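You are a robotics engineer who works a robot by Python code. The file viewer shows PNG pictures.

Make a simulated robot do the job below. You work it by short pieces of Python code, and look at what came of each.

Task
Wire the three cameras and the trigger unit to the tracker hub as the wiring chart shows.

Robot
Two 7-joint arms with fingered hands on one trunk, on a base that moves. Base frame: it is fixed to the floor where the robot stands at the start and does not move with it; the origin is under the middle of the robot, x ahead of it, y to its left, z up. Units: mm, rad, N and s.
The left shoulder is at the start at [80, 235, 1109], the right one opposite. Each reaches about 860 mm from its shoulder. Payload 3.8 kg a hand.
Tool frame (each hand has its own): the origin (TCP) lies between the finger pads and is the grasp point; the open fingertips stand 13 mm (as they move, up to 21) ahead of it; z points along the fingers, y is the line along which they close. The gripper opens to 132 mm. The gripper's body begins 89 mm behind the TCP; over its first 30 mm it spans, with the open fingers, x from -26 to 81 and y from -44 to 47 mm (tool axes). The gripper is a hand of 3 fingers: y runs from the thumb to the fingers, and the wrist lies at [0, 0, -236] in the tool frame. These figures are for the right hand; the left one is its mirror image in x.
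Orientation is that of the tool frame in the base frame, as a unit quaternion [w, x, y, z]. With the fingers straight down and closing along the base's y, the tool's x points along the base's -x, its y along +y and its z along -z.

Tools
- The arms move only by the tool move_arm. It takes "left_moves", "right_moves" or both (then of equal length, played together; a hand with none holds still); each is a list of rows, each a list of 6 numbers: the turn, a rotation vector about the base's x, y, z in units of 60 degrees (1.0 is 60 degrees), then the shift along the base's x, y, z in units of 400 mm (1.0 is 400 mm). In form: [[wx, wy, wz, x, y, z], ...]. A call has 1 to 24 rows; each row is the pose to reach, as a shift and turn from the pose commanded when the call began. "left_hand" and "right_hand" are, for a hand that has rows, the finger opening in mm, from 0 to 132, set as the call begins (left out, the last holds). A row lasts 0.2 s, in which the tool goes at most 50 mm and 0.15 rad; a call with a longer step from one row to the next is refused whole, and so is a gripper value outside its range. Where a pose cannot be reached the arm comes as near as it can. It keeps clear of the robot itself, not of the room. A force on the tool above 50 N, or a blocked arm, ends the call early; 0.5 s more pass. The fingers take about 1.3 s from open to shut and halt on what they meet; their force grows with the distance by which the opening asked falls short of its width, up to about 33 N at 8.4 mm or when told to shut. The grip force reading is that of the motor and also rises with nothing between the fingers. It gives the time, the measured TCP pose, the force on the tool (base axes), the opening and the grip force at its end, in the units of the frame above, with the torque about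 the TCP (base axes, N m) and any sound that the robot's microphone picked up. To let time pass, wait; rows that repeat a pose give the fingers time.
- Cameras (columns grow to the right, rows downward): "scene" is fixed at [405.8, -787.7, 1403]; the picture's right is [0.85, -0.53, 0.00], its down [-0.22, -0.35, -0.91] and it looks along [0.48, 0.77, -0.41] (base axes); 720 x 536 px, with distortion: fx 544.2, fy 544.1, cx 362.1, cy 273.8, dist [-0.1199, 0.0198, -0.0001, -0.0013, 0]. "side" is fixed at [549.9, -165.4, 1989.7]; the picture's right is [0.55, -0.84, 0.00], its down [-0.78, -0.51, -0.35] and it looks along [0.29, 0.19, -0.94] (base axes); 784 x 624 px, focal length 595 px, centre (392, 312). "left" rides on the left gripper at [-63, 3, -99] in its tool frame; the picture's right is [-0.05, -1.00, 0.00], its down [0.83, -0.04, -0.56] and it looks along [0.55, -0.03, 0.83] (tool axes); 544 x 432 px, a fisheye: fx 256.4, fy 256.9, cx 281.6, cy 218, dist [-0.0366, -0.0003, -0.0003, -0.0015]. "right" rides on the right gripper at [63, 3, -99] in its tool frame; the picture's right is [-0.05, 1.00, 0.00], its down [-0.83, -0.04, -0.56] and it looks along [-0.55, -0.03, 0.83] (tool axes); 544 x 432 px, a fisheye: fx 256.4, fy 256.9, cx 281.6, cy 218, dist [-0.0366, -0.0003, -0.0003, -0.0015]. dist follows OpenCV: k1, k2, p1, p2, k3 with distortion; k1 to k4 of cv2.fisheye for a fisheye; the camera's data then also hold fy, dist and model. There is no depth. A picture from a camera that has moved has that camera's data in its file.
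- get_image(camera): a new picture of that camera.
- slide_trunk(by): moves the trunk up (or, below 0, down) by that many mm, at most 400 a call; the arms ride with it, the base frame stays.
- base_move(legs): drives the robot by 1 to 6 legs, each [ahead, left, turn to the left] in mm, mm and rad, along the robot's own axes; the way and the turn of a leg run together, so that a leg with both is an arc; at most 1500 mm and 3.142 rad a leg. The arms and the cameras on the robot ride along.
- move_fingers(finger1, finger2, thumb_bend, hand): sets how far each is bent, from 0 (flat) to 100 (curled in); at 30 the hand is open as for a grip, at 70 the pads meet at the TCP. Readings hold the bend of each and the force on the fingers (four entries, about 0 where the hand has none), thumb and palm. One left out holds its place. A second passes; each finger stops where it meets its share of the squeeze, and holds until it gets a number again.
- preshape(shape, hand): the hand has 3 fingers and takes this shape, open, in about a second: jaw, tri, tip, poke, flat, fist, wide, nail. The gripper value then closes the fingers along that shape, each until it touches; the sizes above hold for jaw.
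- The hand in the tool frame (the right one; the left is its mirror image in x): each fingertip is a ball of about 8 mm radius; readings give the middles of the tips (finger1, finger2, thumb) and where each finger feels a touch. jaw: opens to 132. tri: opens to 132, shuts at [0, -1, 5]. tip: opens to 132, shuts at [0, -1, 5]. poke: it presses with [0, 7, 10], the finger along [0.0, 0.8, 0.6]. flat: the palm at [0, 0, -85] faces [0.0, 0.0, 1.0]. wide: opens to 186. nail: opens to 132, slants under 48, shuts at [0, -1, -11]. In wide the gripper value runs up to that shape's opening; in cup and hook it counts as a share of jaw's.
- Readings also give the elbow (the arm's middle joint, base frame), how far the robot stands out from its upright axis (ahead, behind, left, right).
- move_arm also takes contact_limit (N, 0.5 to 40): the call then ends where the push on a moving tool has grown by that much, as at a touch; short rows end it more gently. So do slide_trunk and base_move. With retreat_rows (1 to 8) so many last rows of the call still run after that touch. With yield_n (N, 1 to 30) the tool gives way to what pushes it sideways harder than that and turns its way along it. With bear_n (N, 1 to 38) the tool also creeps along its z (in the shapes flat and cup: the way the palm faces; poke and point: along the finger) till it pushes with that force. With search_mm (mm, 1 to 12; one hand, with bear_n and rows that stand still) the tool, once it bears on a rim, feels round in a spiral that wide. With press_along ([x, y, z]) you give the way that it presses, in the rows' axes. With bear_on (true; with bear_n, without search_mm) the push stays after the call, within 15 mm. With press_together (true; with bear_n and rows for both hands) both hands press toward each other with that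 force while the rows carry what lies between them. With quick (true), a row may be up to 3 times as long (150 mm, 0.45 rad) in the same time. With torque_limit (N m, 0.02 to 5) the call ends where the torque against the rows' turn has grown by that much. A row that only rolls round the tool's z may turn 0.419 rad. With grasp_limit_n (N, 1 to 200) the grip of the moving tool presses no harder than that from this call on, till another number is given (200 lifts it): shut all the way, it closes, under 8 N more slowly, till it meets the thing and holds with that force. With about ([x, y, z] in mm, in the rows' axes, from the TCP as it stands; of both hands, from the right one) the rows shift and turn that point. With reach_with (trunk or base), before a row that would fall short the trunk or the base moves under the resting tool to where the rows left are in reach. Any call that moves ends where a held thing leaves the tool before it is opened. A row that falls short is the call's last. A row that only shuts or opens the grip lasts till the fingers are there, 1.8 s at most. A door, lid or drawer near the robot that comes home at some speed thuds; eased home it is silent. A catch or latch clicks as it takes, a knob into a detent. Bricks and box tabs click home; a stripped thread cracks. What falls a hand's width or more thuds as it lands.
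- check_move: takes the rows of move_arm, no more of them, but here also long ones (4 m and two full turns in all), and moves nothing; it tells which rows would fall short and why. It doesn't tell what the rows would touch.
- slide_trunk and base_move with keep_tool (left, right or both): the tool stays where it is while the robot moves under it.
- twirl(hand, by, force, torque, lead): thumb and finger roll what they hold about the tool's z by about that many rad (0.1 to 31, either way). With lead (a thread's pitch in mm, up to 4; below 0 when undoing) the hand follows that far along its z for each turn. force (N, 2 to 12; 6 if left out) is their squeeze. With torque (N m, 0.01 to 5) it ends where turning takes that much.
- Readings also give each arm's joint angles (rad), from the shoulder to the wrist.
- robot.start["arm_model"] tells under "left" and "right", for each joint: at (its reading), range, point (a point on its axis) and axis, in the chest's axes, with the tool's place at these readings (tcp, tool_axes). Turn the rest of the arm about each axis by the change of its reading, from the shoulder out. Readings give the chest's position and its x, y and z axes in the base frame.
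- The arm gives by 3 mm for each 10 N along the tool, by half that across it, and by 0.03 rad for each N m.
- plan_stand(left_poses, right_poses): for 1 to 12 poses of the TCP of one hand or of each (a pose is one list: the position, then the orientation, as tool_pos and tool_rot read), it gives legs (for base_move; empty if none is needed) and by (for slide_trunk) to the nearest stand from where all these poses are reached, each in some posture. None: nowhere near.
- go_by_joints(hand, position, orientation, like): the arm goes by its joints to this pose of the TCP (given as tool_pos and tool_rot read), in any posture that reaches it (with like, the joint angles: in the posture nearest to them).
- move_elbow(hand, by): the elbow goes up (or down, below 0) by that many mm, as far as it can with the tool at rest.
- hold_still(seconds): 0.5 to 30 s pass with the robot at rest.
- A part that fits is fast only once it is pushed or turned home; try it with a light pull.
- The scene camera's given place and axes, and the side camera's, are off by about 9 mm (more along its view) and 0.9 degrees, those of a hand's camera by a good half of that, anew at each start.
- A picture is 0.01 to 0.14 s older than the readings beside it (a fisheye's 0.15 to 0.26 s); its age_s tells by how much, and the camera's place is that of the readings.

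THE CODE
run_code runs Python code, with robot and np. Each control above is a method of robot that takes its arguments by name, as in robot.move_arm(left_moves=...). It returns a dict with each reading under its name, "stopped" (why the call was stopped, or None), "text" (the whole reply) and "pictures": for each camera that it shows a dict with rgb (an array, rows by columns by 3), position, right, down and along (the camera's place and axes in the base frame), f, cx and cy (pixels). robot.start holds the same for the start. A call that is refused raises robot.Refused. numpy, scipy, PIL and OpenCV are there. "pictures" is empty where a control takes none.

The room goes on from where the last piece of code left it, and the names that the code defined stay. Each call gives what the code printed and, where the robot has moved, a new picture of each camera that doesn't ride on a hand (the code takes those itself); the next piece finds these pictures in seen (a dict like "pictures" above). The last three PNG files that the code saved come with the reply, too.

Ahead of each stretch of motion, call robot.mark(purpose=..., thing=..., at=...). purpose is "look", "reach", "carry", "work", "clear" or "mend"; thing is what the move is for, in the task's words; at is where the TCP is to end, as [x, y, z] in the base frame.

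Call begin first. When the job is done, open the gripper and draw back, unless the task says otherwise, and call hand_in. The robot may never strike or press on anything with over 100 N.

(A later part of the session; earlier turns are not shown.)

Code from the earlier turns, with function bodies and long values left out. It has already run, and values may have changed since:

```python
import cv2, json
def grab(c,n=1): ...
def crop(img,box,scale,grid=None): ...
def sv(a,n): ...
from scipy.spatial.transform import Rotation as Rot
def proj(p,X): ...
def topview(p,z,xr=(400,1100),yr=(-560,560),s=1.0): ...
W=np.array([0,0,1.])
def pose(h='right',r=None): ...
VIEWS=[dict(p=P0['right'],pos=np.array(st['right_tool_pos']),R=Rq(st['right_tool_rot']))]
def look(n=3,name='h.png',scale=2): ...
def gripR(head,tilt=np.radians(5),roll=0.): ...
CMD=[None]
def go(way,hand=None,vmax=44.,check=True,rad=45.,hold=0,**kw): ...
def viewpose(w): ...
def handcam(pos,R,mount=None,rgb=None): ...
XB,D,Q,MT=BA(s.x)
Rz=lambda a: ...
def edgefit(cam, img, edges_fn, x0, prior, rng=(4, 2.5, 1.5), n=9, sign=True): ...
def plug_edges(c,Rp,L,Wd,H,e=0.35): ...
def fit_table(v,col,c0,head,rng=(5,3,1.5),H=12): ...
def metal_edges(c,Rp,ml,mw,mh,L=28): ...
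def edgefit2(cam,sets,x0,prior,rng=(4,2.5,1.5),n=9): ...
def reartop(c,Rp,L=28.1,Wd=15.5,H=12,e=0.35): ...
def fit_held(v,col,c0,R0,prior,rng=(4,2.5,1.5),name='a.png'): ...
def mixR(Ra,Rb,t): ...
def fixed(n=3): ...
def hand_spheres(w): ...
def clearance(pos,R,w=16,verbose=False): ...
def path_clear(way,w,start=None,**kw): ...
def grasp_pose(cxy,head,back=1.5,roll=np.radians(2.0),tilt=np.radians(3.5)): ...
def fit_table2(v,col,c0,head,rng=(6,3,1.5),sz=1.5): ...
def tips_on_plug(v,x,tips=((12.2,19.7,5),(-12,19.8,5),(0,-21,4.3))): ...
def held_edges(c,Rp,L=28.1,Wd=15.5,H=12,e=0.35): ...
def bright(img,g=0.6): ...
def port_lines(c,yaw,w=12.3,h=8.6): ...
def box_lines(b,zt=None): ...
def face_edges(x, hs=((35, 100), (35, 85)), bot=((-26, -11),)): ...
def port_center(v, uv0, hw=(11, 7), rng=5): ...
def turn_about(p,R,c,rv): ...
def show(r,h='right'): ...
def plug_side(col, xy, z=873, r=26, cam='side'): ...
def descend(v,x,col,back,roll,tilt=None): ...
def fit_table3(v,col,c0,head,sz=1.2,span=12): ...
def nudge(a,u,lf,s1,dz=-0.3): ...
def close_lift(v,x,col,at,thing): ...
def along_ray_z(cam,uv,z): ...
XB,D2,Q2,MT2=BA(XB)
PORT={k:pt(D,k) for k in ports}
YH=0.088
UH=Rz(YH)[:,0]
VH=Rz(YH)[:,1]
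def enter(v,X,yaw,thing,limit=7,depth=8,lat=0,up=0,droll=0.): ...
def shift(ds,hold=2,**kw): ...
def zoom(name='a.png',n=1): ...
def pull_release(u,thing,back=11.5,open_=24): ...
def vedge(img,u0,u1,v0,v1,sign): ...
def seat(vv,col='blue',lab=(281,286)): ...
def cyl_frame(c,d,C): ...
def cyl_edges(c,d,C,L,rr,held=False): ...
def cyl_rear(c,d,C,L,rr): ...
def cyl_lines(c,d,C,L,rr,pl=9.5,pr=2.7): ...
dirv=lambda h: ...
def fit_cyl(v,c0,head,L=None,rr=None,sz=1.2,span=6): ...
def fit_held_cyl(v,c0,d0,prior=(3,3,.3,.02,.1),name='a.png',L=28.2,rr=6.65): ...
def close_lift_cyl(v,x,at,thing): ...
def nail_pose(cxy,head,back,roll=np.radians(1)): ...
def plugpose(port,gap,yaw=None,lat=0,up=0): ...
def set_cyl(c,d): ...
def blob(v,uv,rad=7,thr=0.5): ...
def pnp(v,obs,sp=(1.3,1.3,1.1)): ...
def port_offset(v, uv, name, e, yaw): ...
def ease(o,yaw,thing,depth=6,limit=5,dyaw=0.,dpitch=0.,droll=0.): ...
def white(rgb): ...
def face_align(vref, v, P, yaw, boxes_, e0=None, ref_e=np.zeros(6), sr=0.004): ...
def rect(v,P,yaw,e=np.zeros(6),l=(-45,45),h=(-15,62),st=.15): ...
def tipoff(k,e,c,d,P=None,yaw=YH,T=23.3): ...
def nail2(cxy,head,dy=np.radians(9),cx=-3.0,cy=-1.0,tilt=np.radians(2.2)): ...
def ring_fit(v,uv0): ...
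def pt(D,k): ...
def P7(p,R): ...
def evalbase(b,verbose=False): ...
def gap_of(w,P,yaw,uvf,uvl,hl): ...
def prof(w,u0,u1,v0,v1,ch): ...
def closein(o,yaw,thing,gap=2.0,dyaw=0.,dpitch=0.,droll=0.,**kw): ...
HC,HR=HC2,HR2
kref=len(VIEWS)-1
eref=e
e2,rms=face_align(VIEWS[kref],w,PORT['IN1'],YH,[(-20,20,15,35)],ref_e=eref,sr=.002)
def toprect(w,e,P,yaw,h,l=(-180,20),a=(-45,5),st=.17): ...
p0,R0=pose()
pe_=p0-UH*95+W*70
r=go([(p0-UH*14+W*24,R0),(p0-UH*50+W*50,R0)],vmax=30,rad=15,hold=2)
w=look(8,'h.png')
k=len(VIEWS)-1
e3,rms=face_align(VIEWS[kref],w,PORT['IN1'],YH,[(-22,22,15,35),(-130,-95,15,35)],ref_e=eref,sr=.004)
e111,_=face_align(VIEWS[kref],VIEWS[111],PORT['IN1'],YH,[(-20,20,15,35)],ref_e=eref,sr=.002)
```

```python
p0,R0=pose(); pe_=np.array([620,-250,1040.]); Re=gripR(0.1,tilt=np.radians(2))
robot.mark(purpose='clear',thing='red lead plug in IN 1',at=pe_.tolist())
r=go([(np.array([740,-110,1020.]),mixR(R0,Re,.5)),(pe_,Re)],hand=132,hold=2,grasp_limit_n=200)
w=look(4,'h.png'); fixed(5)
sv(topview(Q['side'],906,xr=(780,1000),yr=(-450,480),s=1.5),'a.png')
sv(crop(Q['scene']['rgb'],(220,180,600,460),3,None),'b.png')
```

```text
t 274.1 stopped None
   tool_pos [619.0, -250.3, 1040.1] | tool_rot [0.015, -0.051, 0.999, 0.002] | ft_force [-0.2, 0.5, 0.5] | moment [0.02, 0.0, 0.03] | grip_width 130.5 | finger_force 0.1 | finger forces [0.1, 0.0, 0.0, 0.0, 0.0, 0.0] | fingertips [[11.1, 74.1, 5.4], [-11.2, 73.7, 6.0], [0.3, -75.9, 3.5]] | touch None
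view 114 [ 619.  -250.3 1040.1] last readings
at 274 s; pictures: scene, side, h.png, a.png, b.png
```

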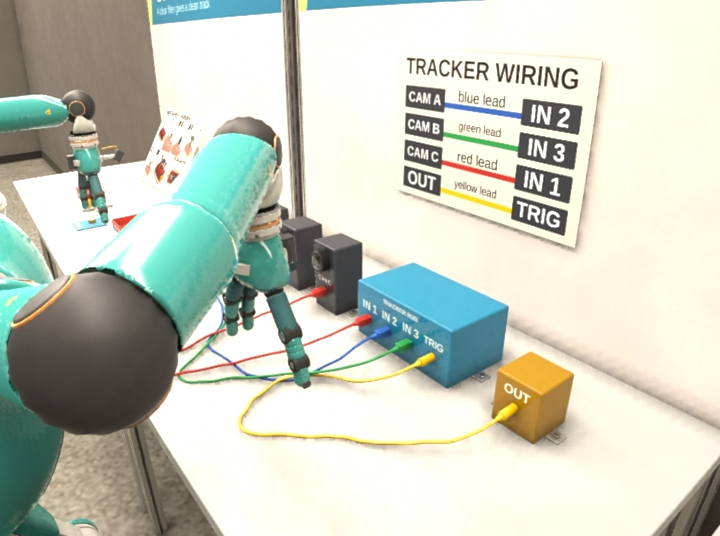

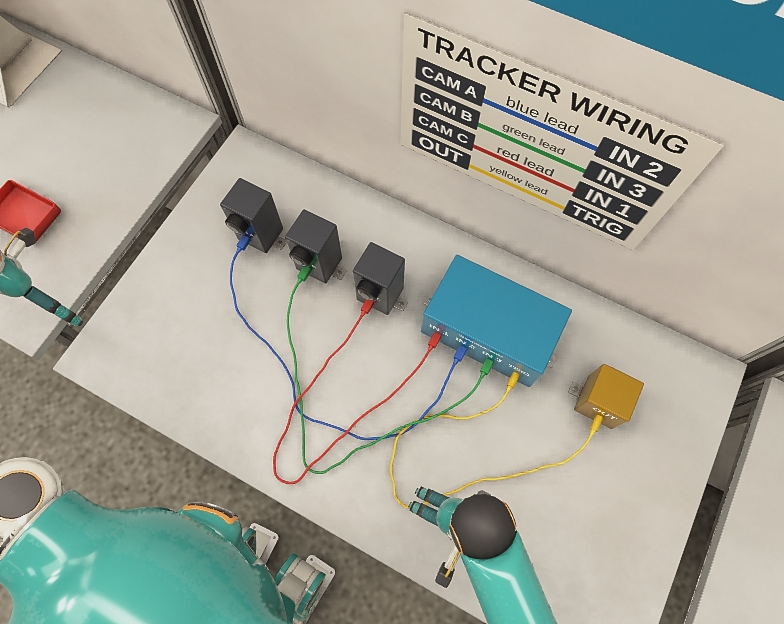

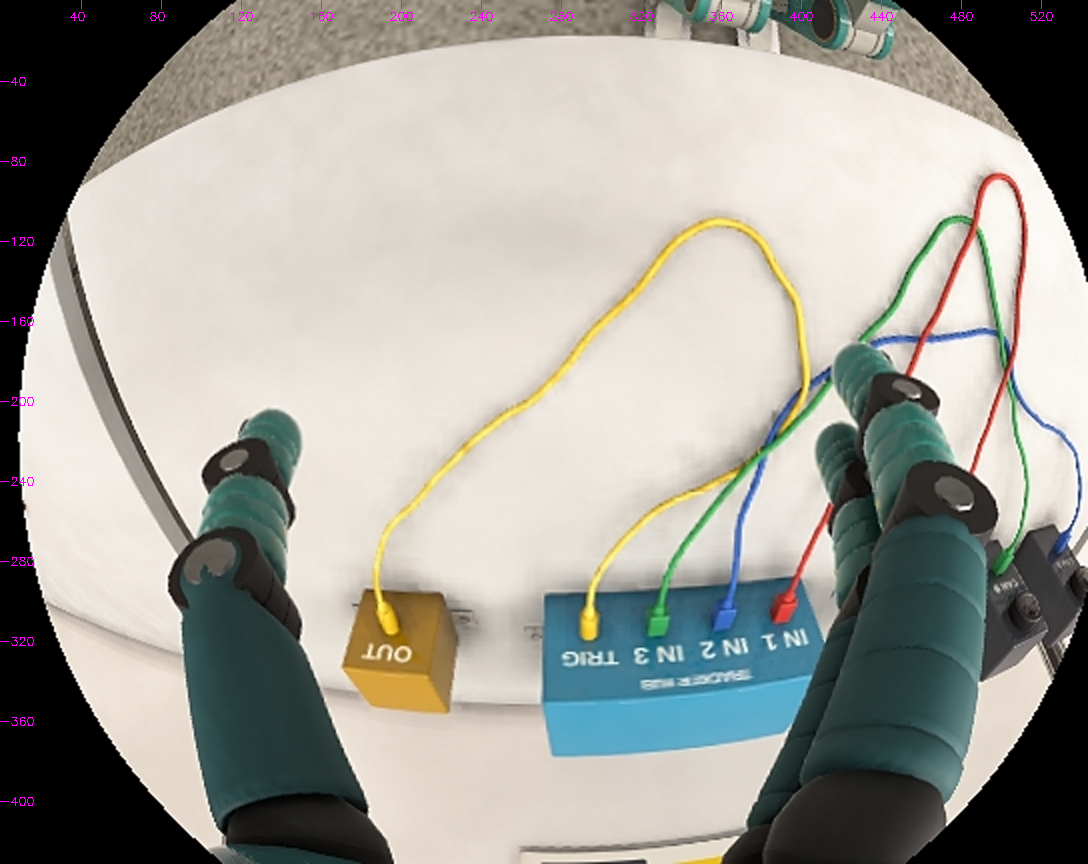

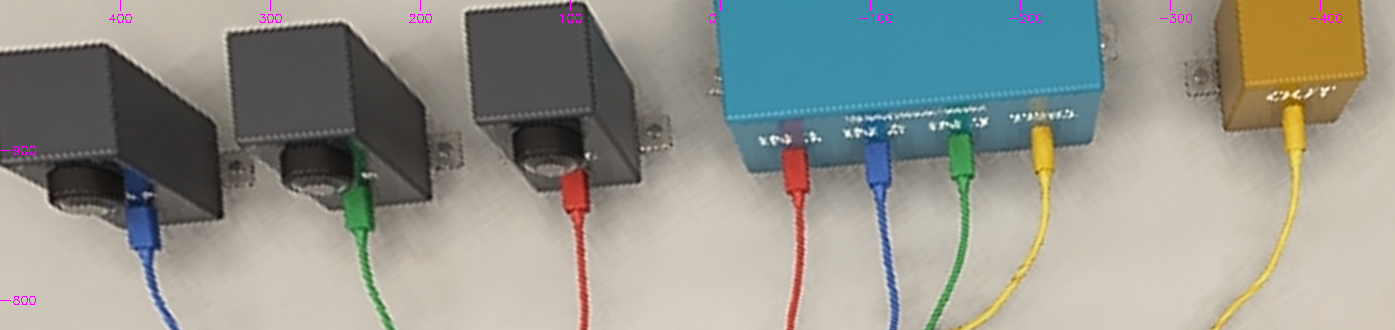

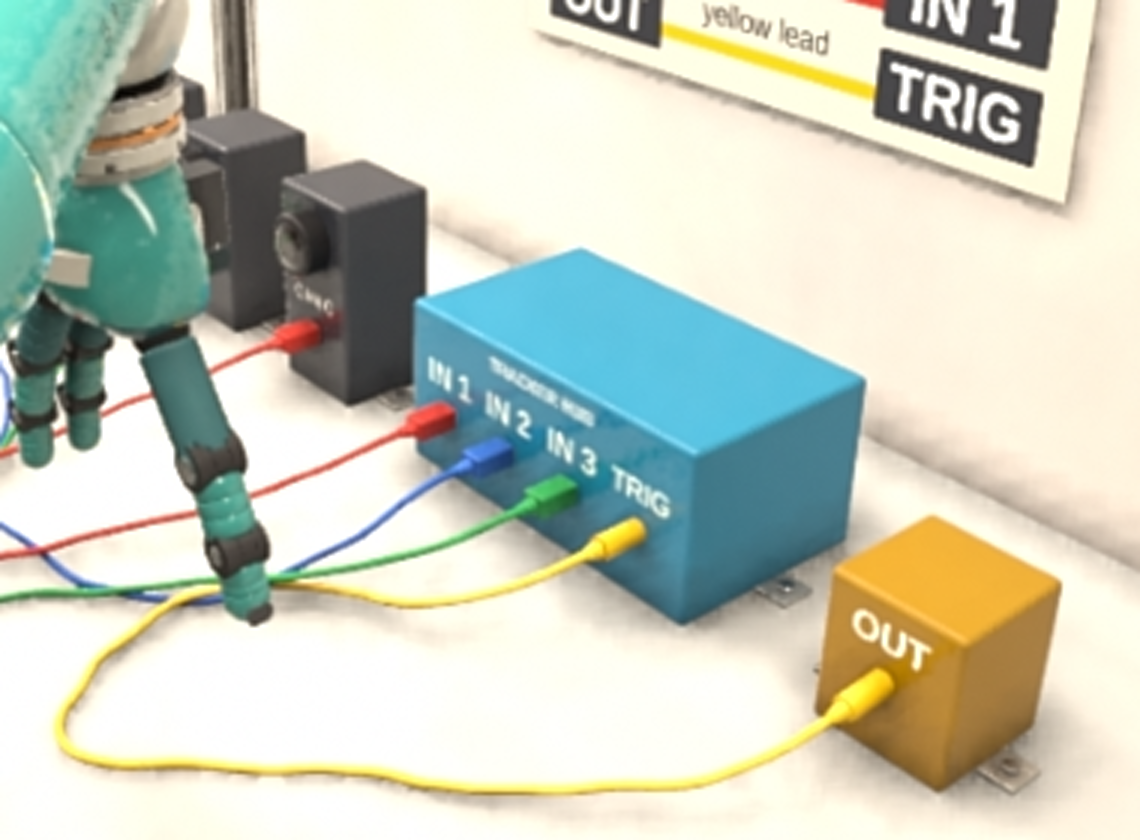

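```python
pl=grab('left',6); print(pl['position'])
uv=proj(pl,[PORT['CA'],PORT['CB'],PORT['CC']]); print(uv)
sv(crop(pl['rgb'],(0,0,544,432),2,40),'h.png')
u0,v0=uv.mean(0).astype(int); sv(crop(bright(pl['rgb']),(max(u0-70,0),max(v0-55,0),min(u0+70,544),min(v0+45,432)),8,10),'a.png')
```

```text
[ 596.6  562.2 1118.6]
[[465.47 -58.38]
 [532.86  -0.78]
 [567.43  44.52]]
at 274 s; pictures: h.png, a.png
```

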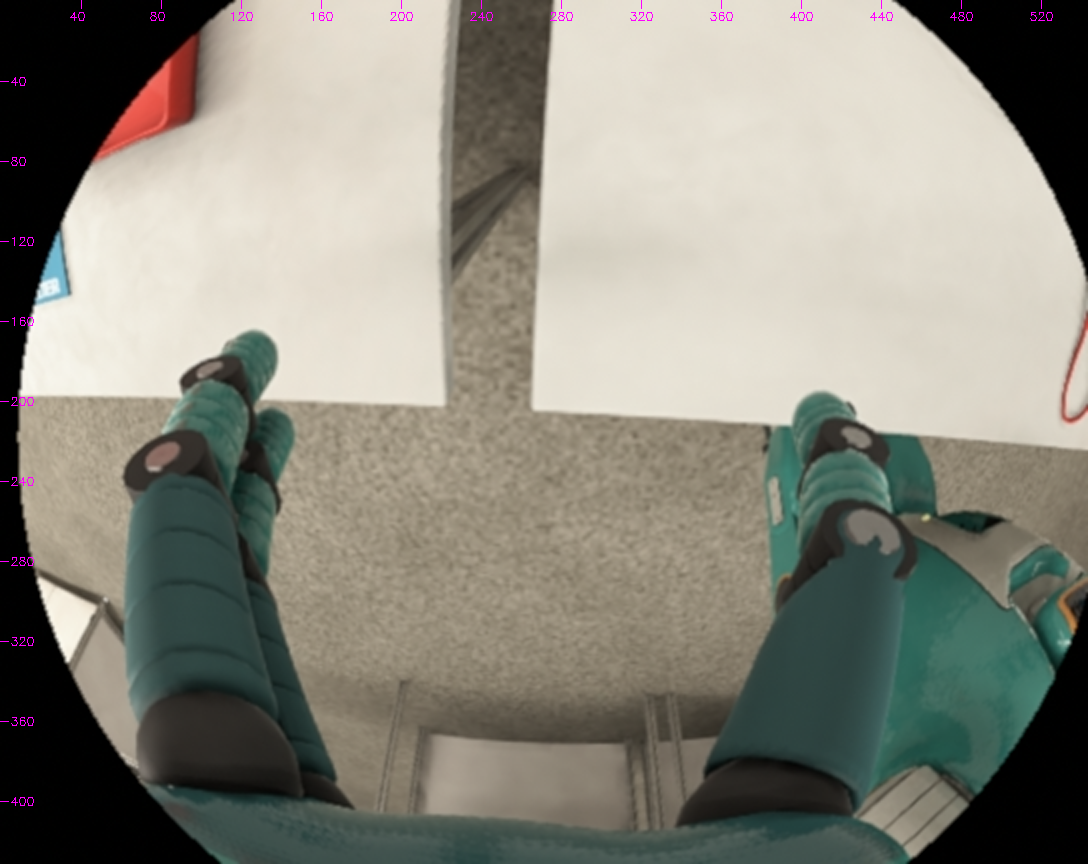

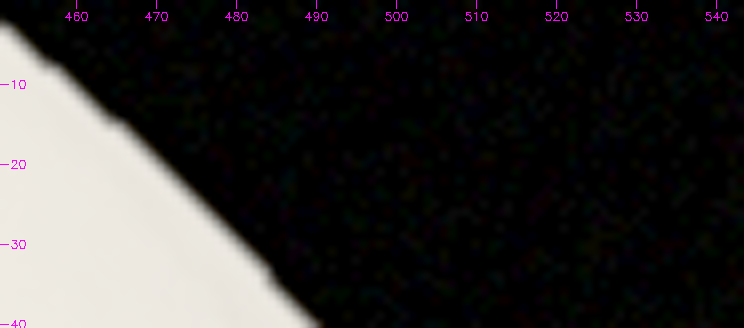

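Request:
hand_in()

```text
Handed in.
```

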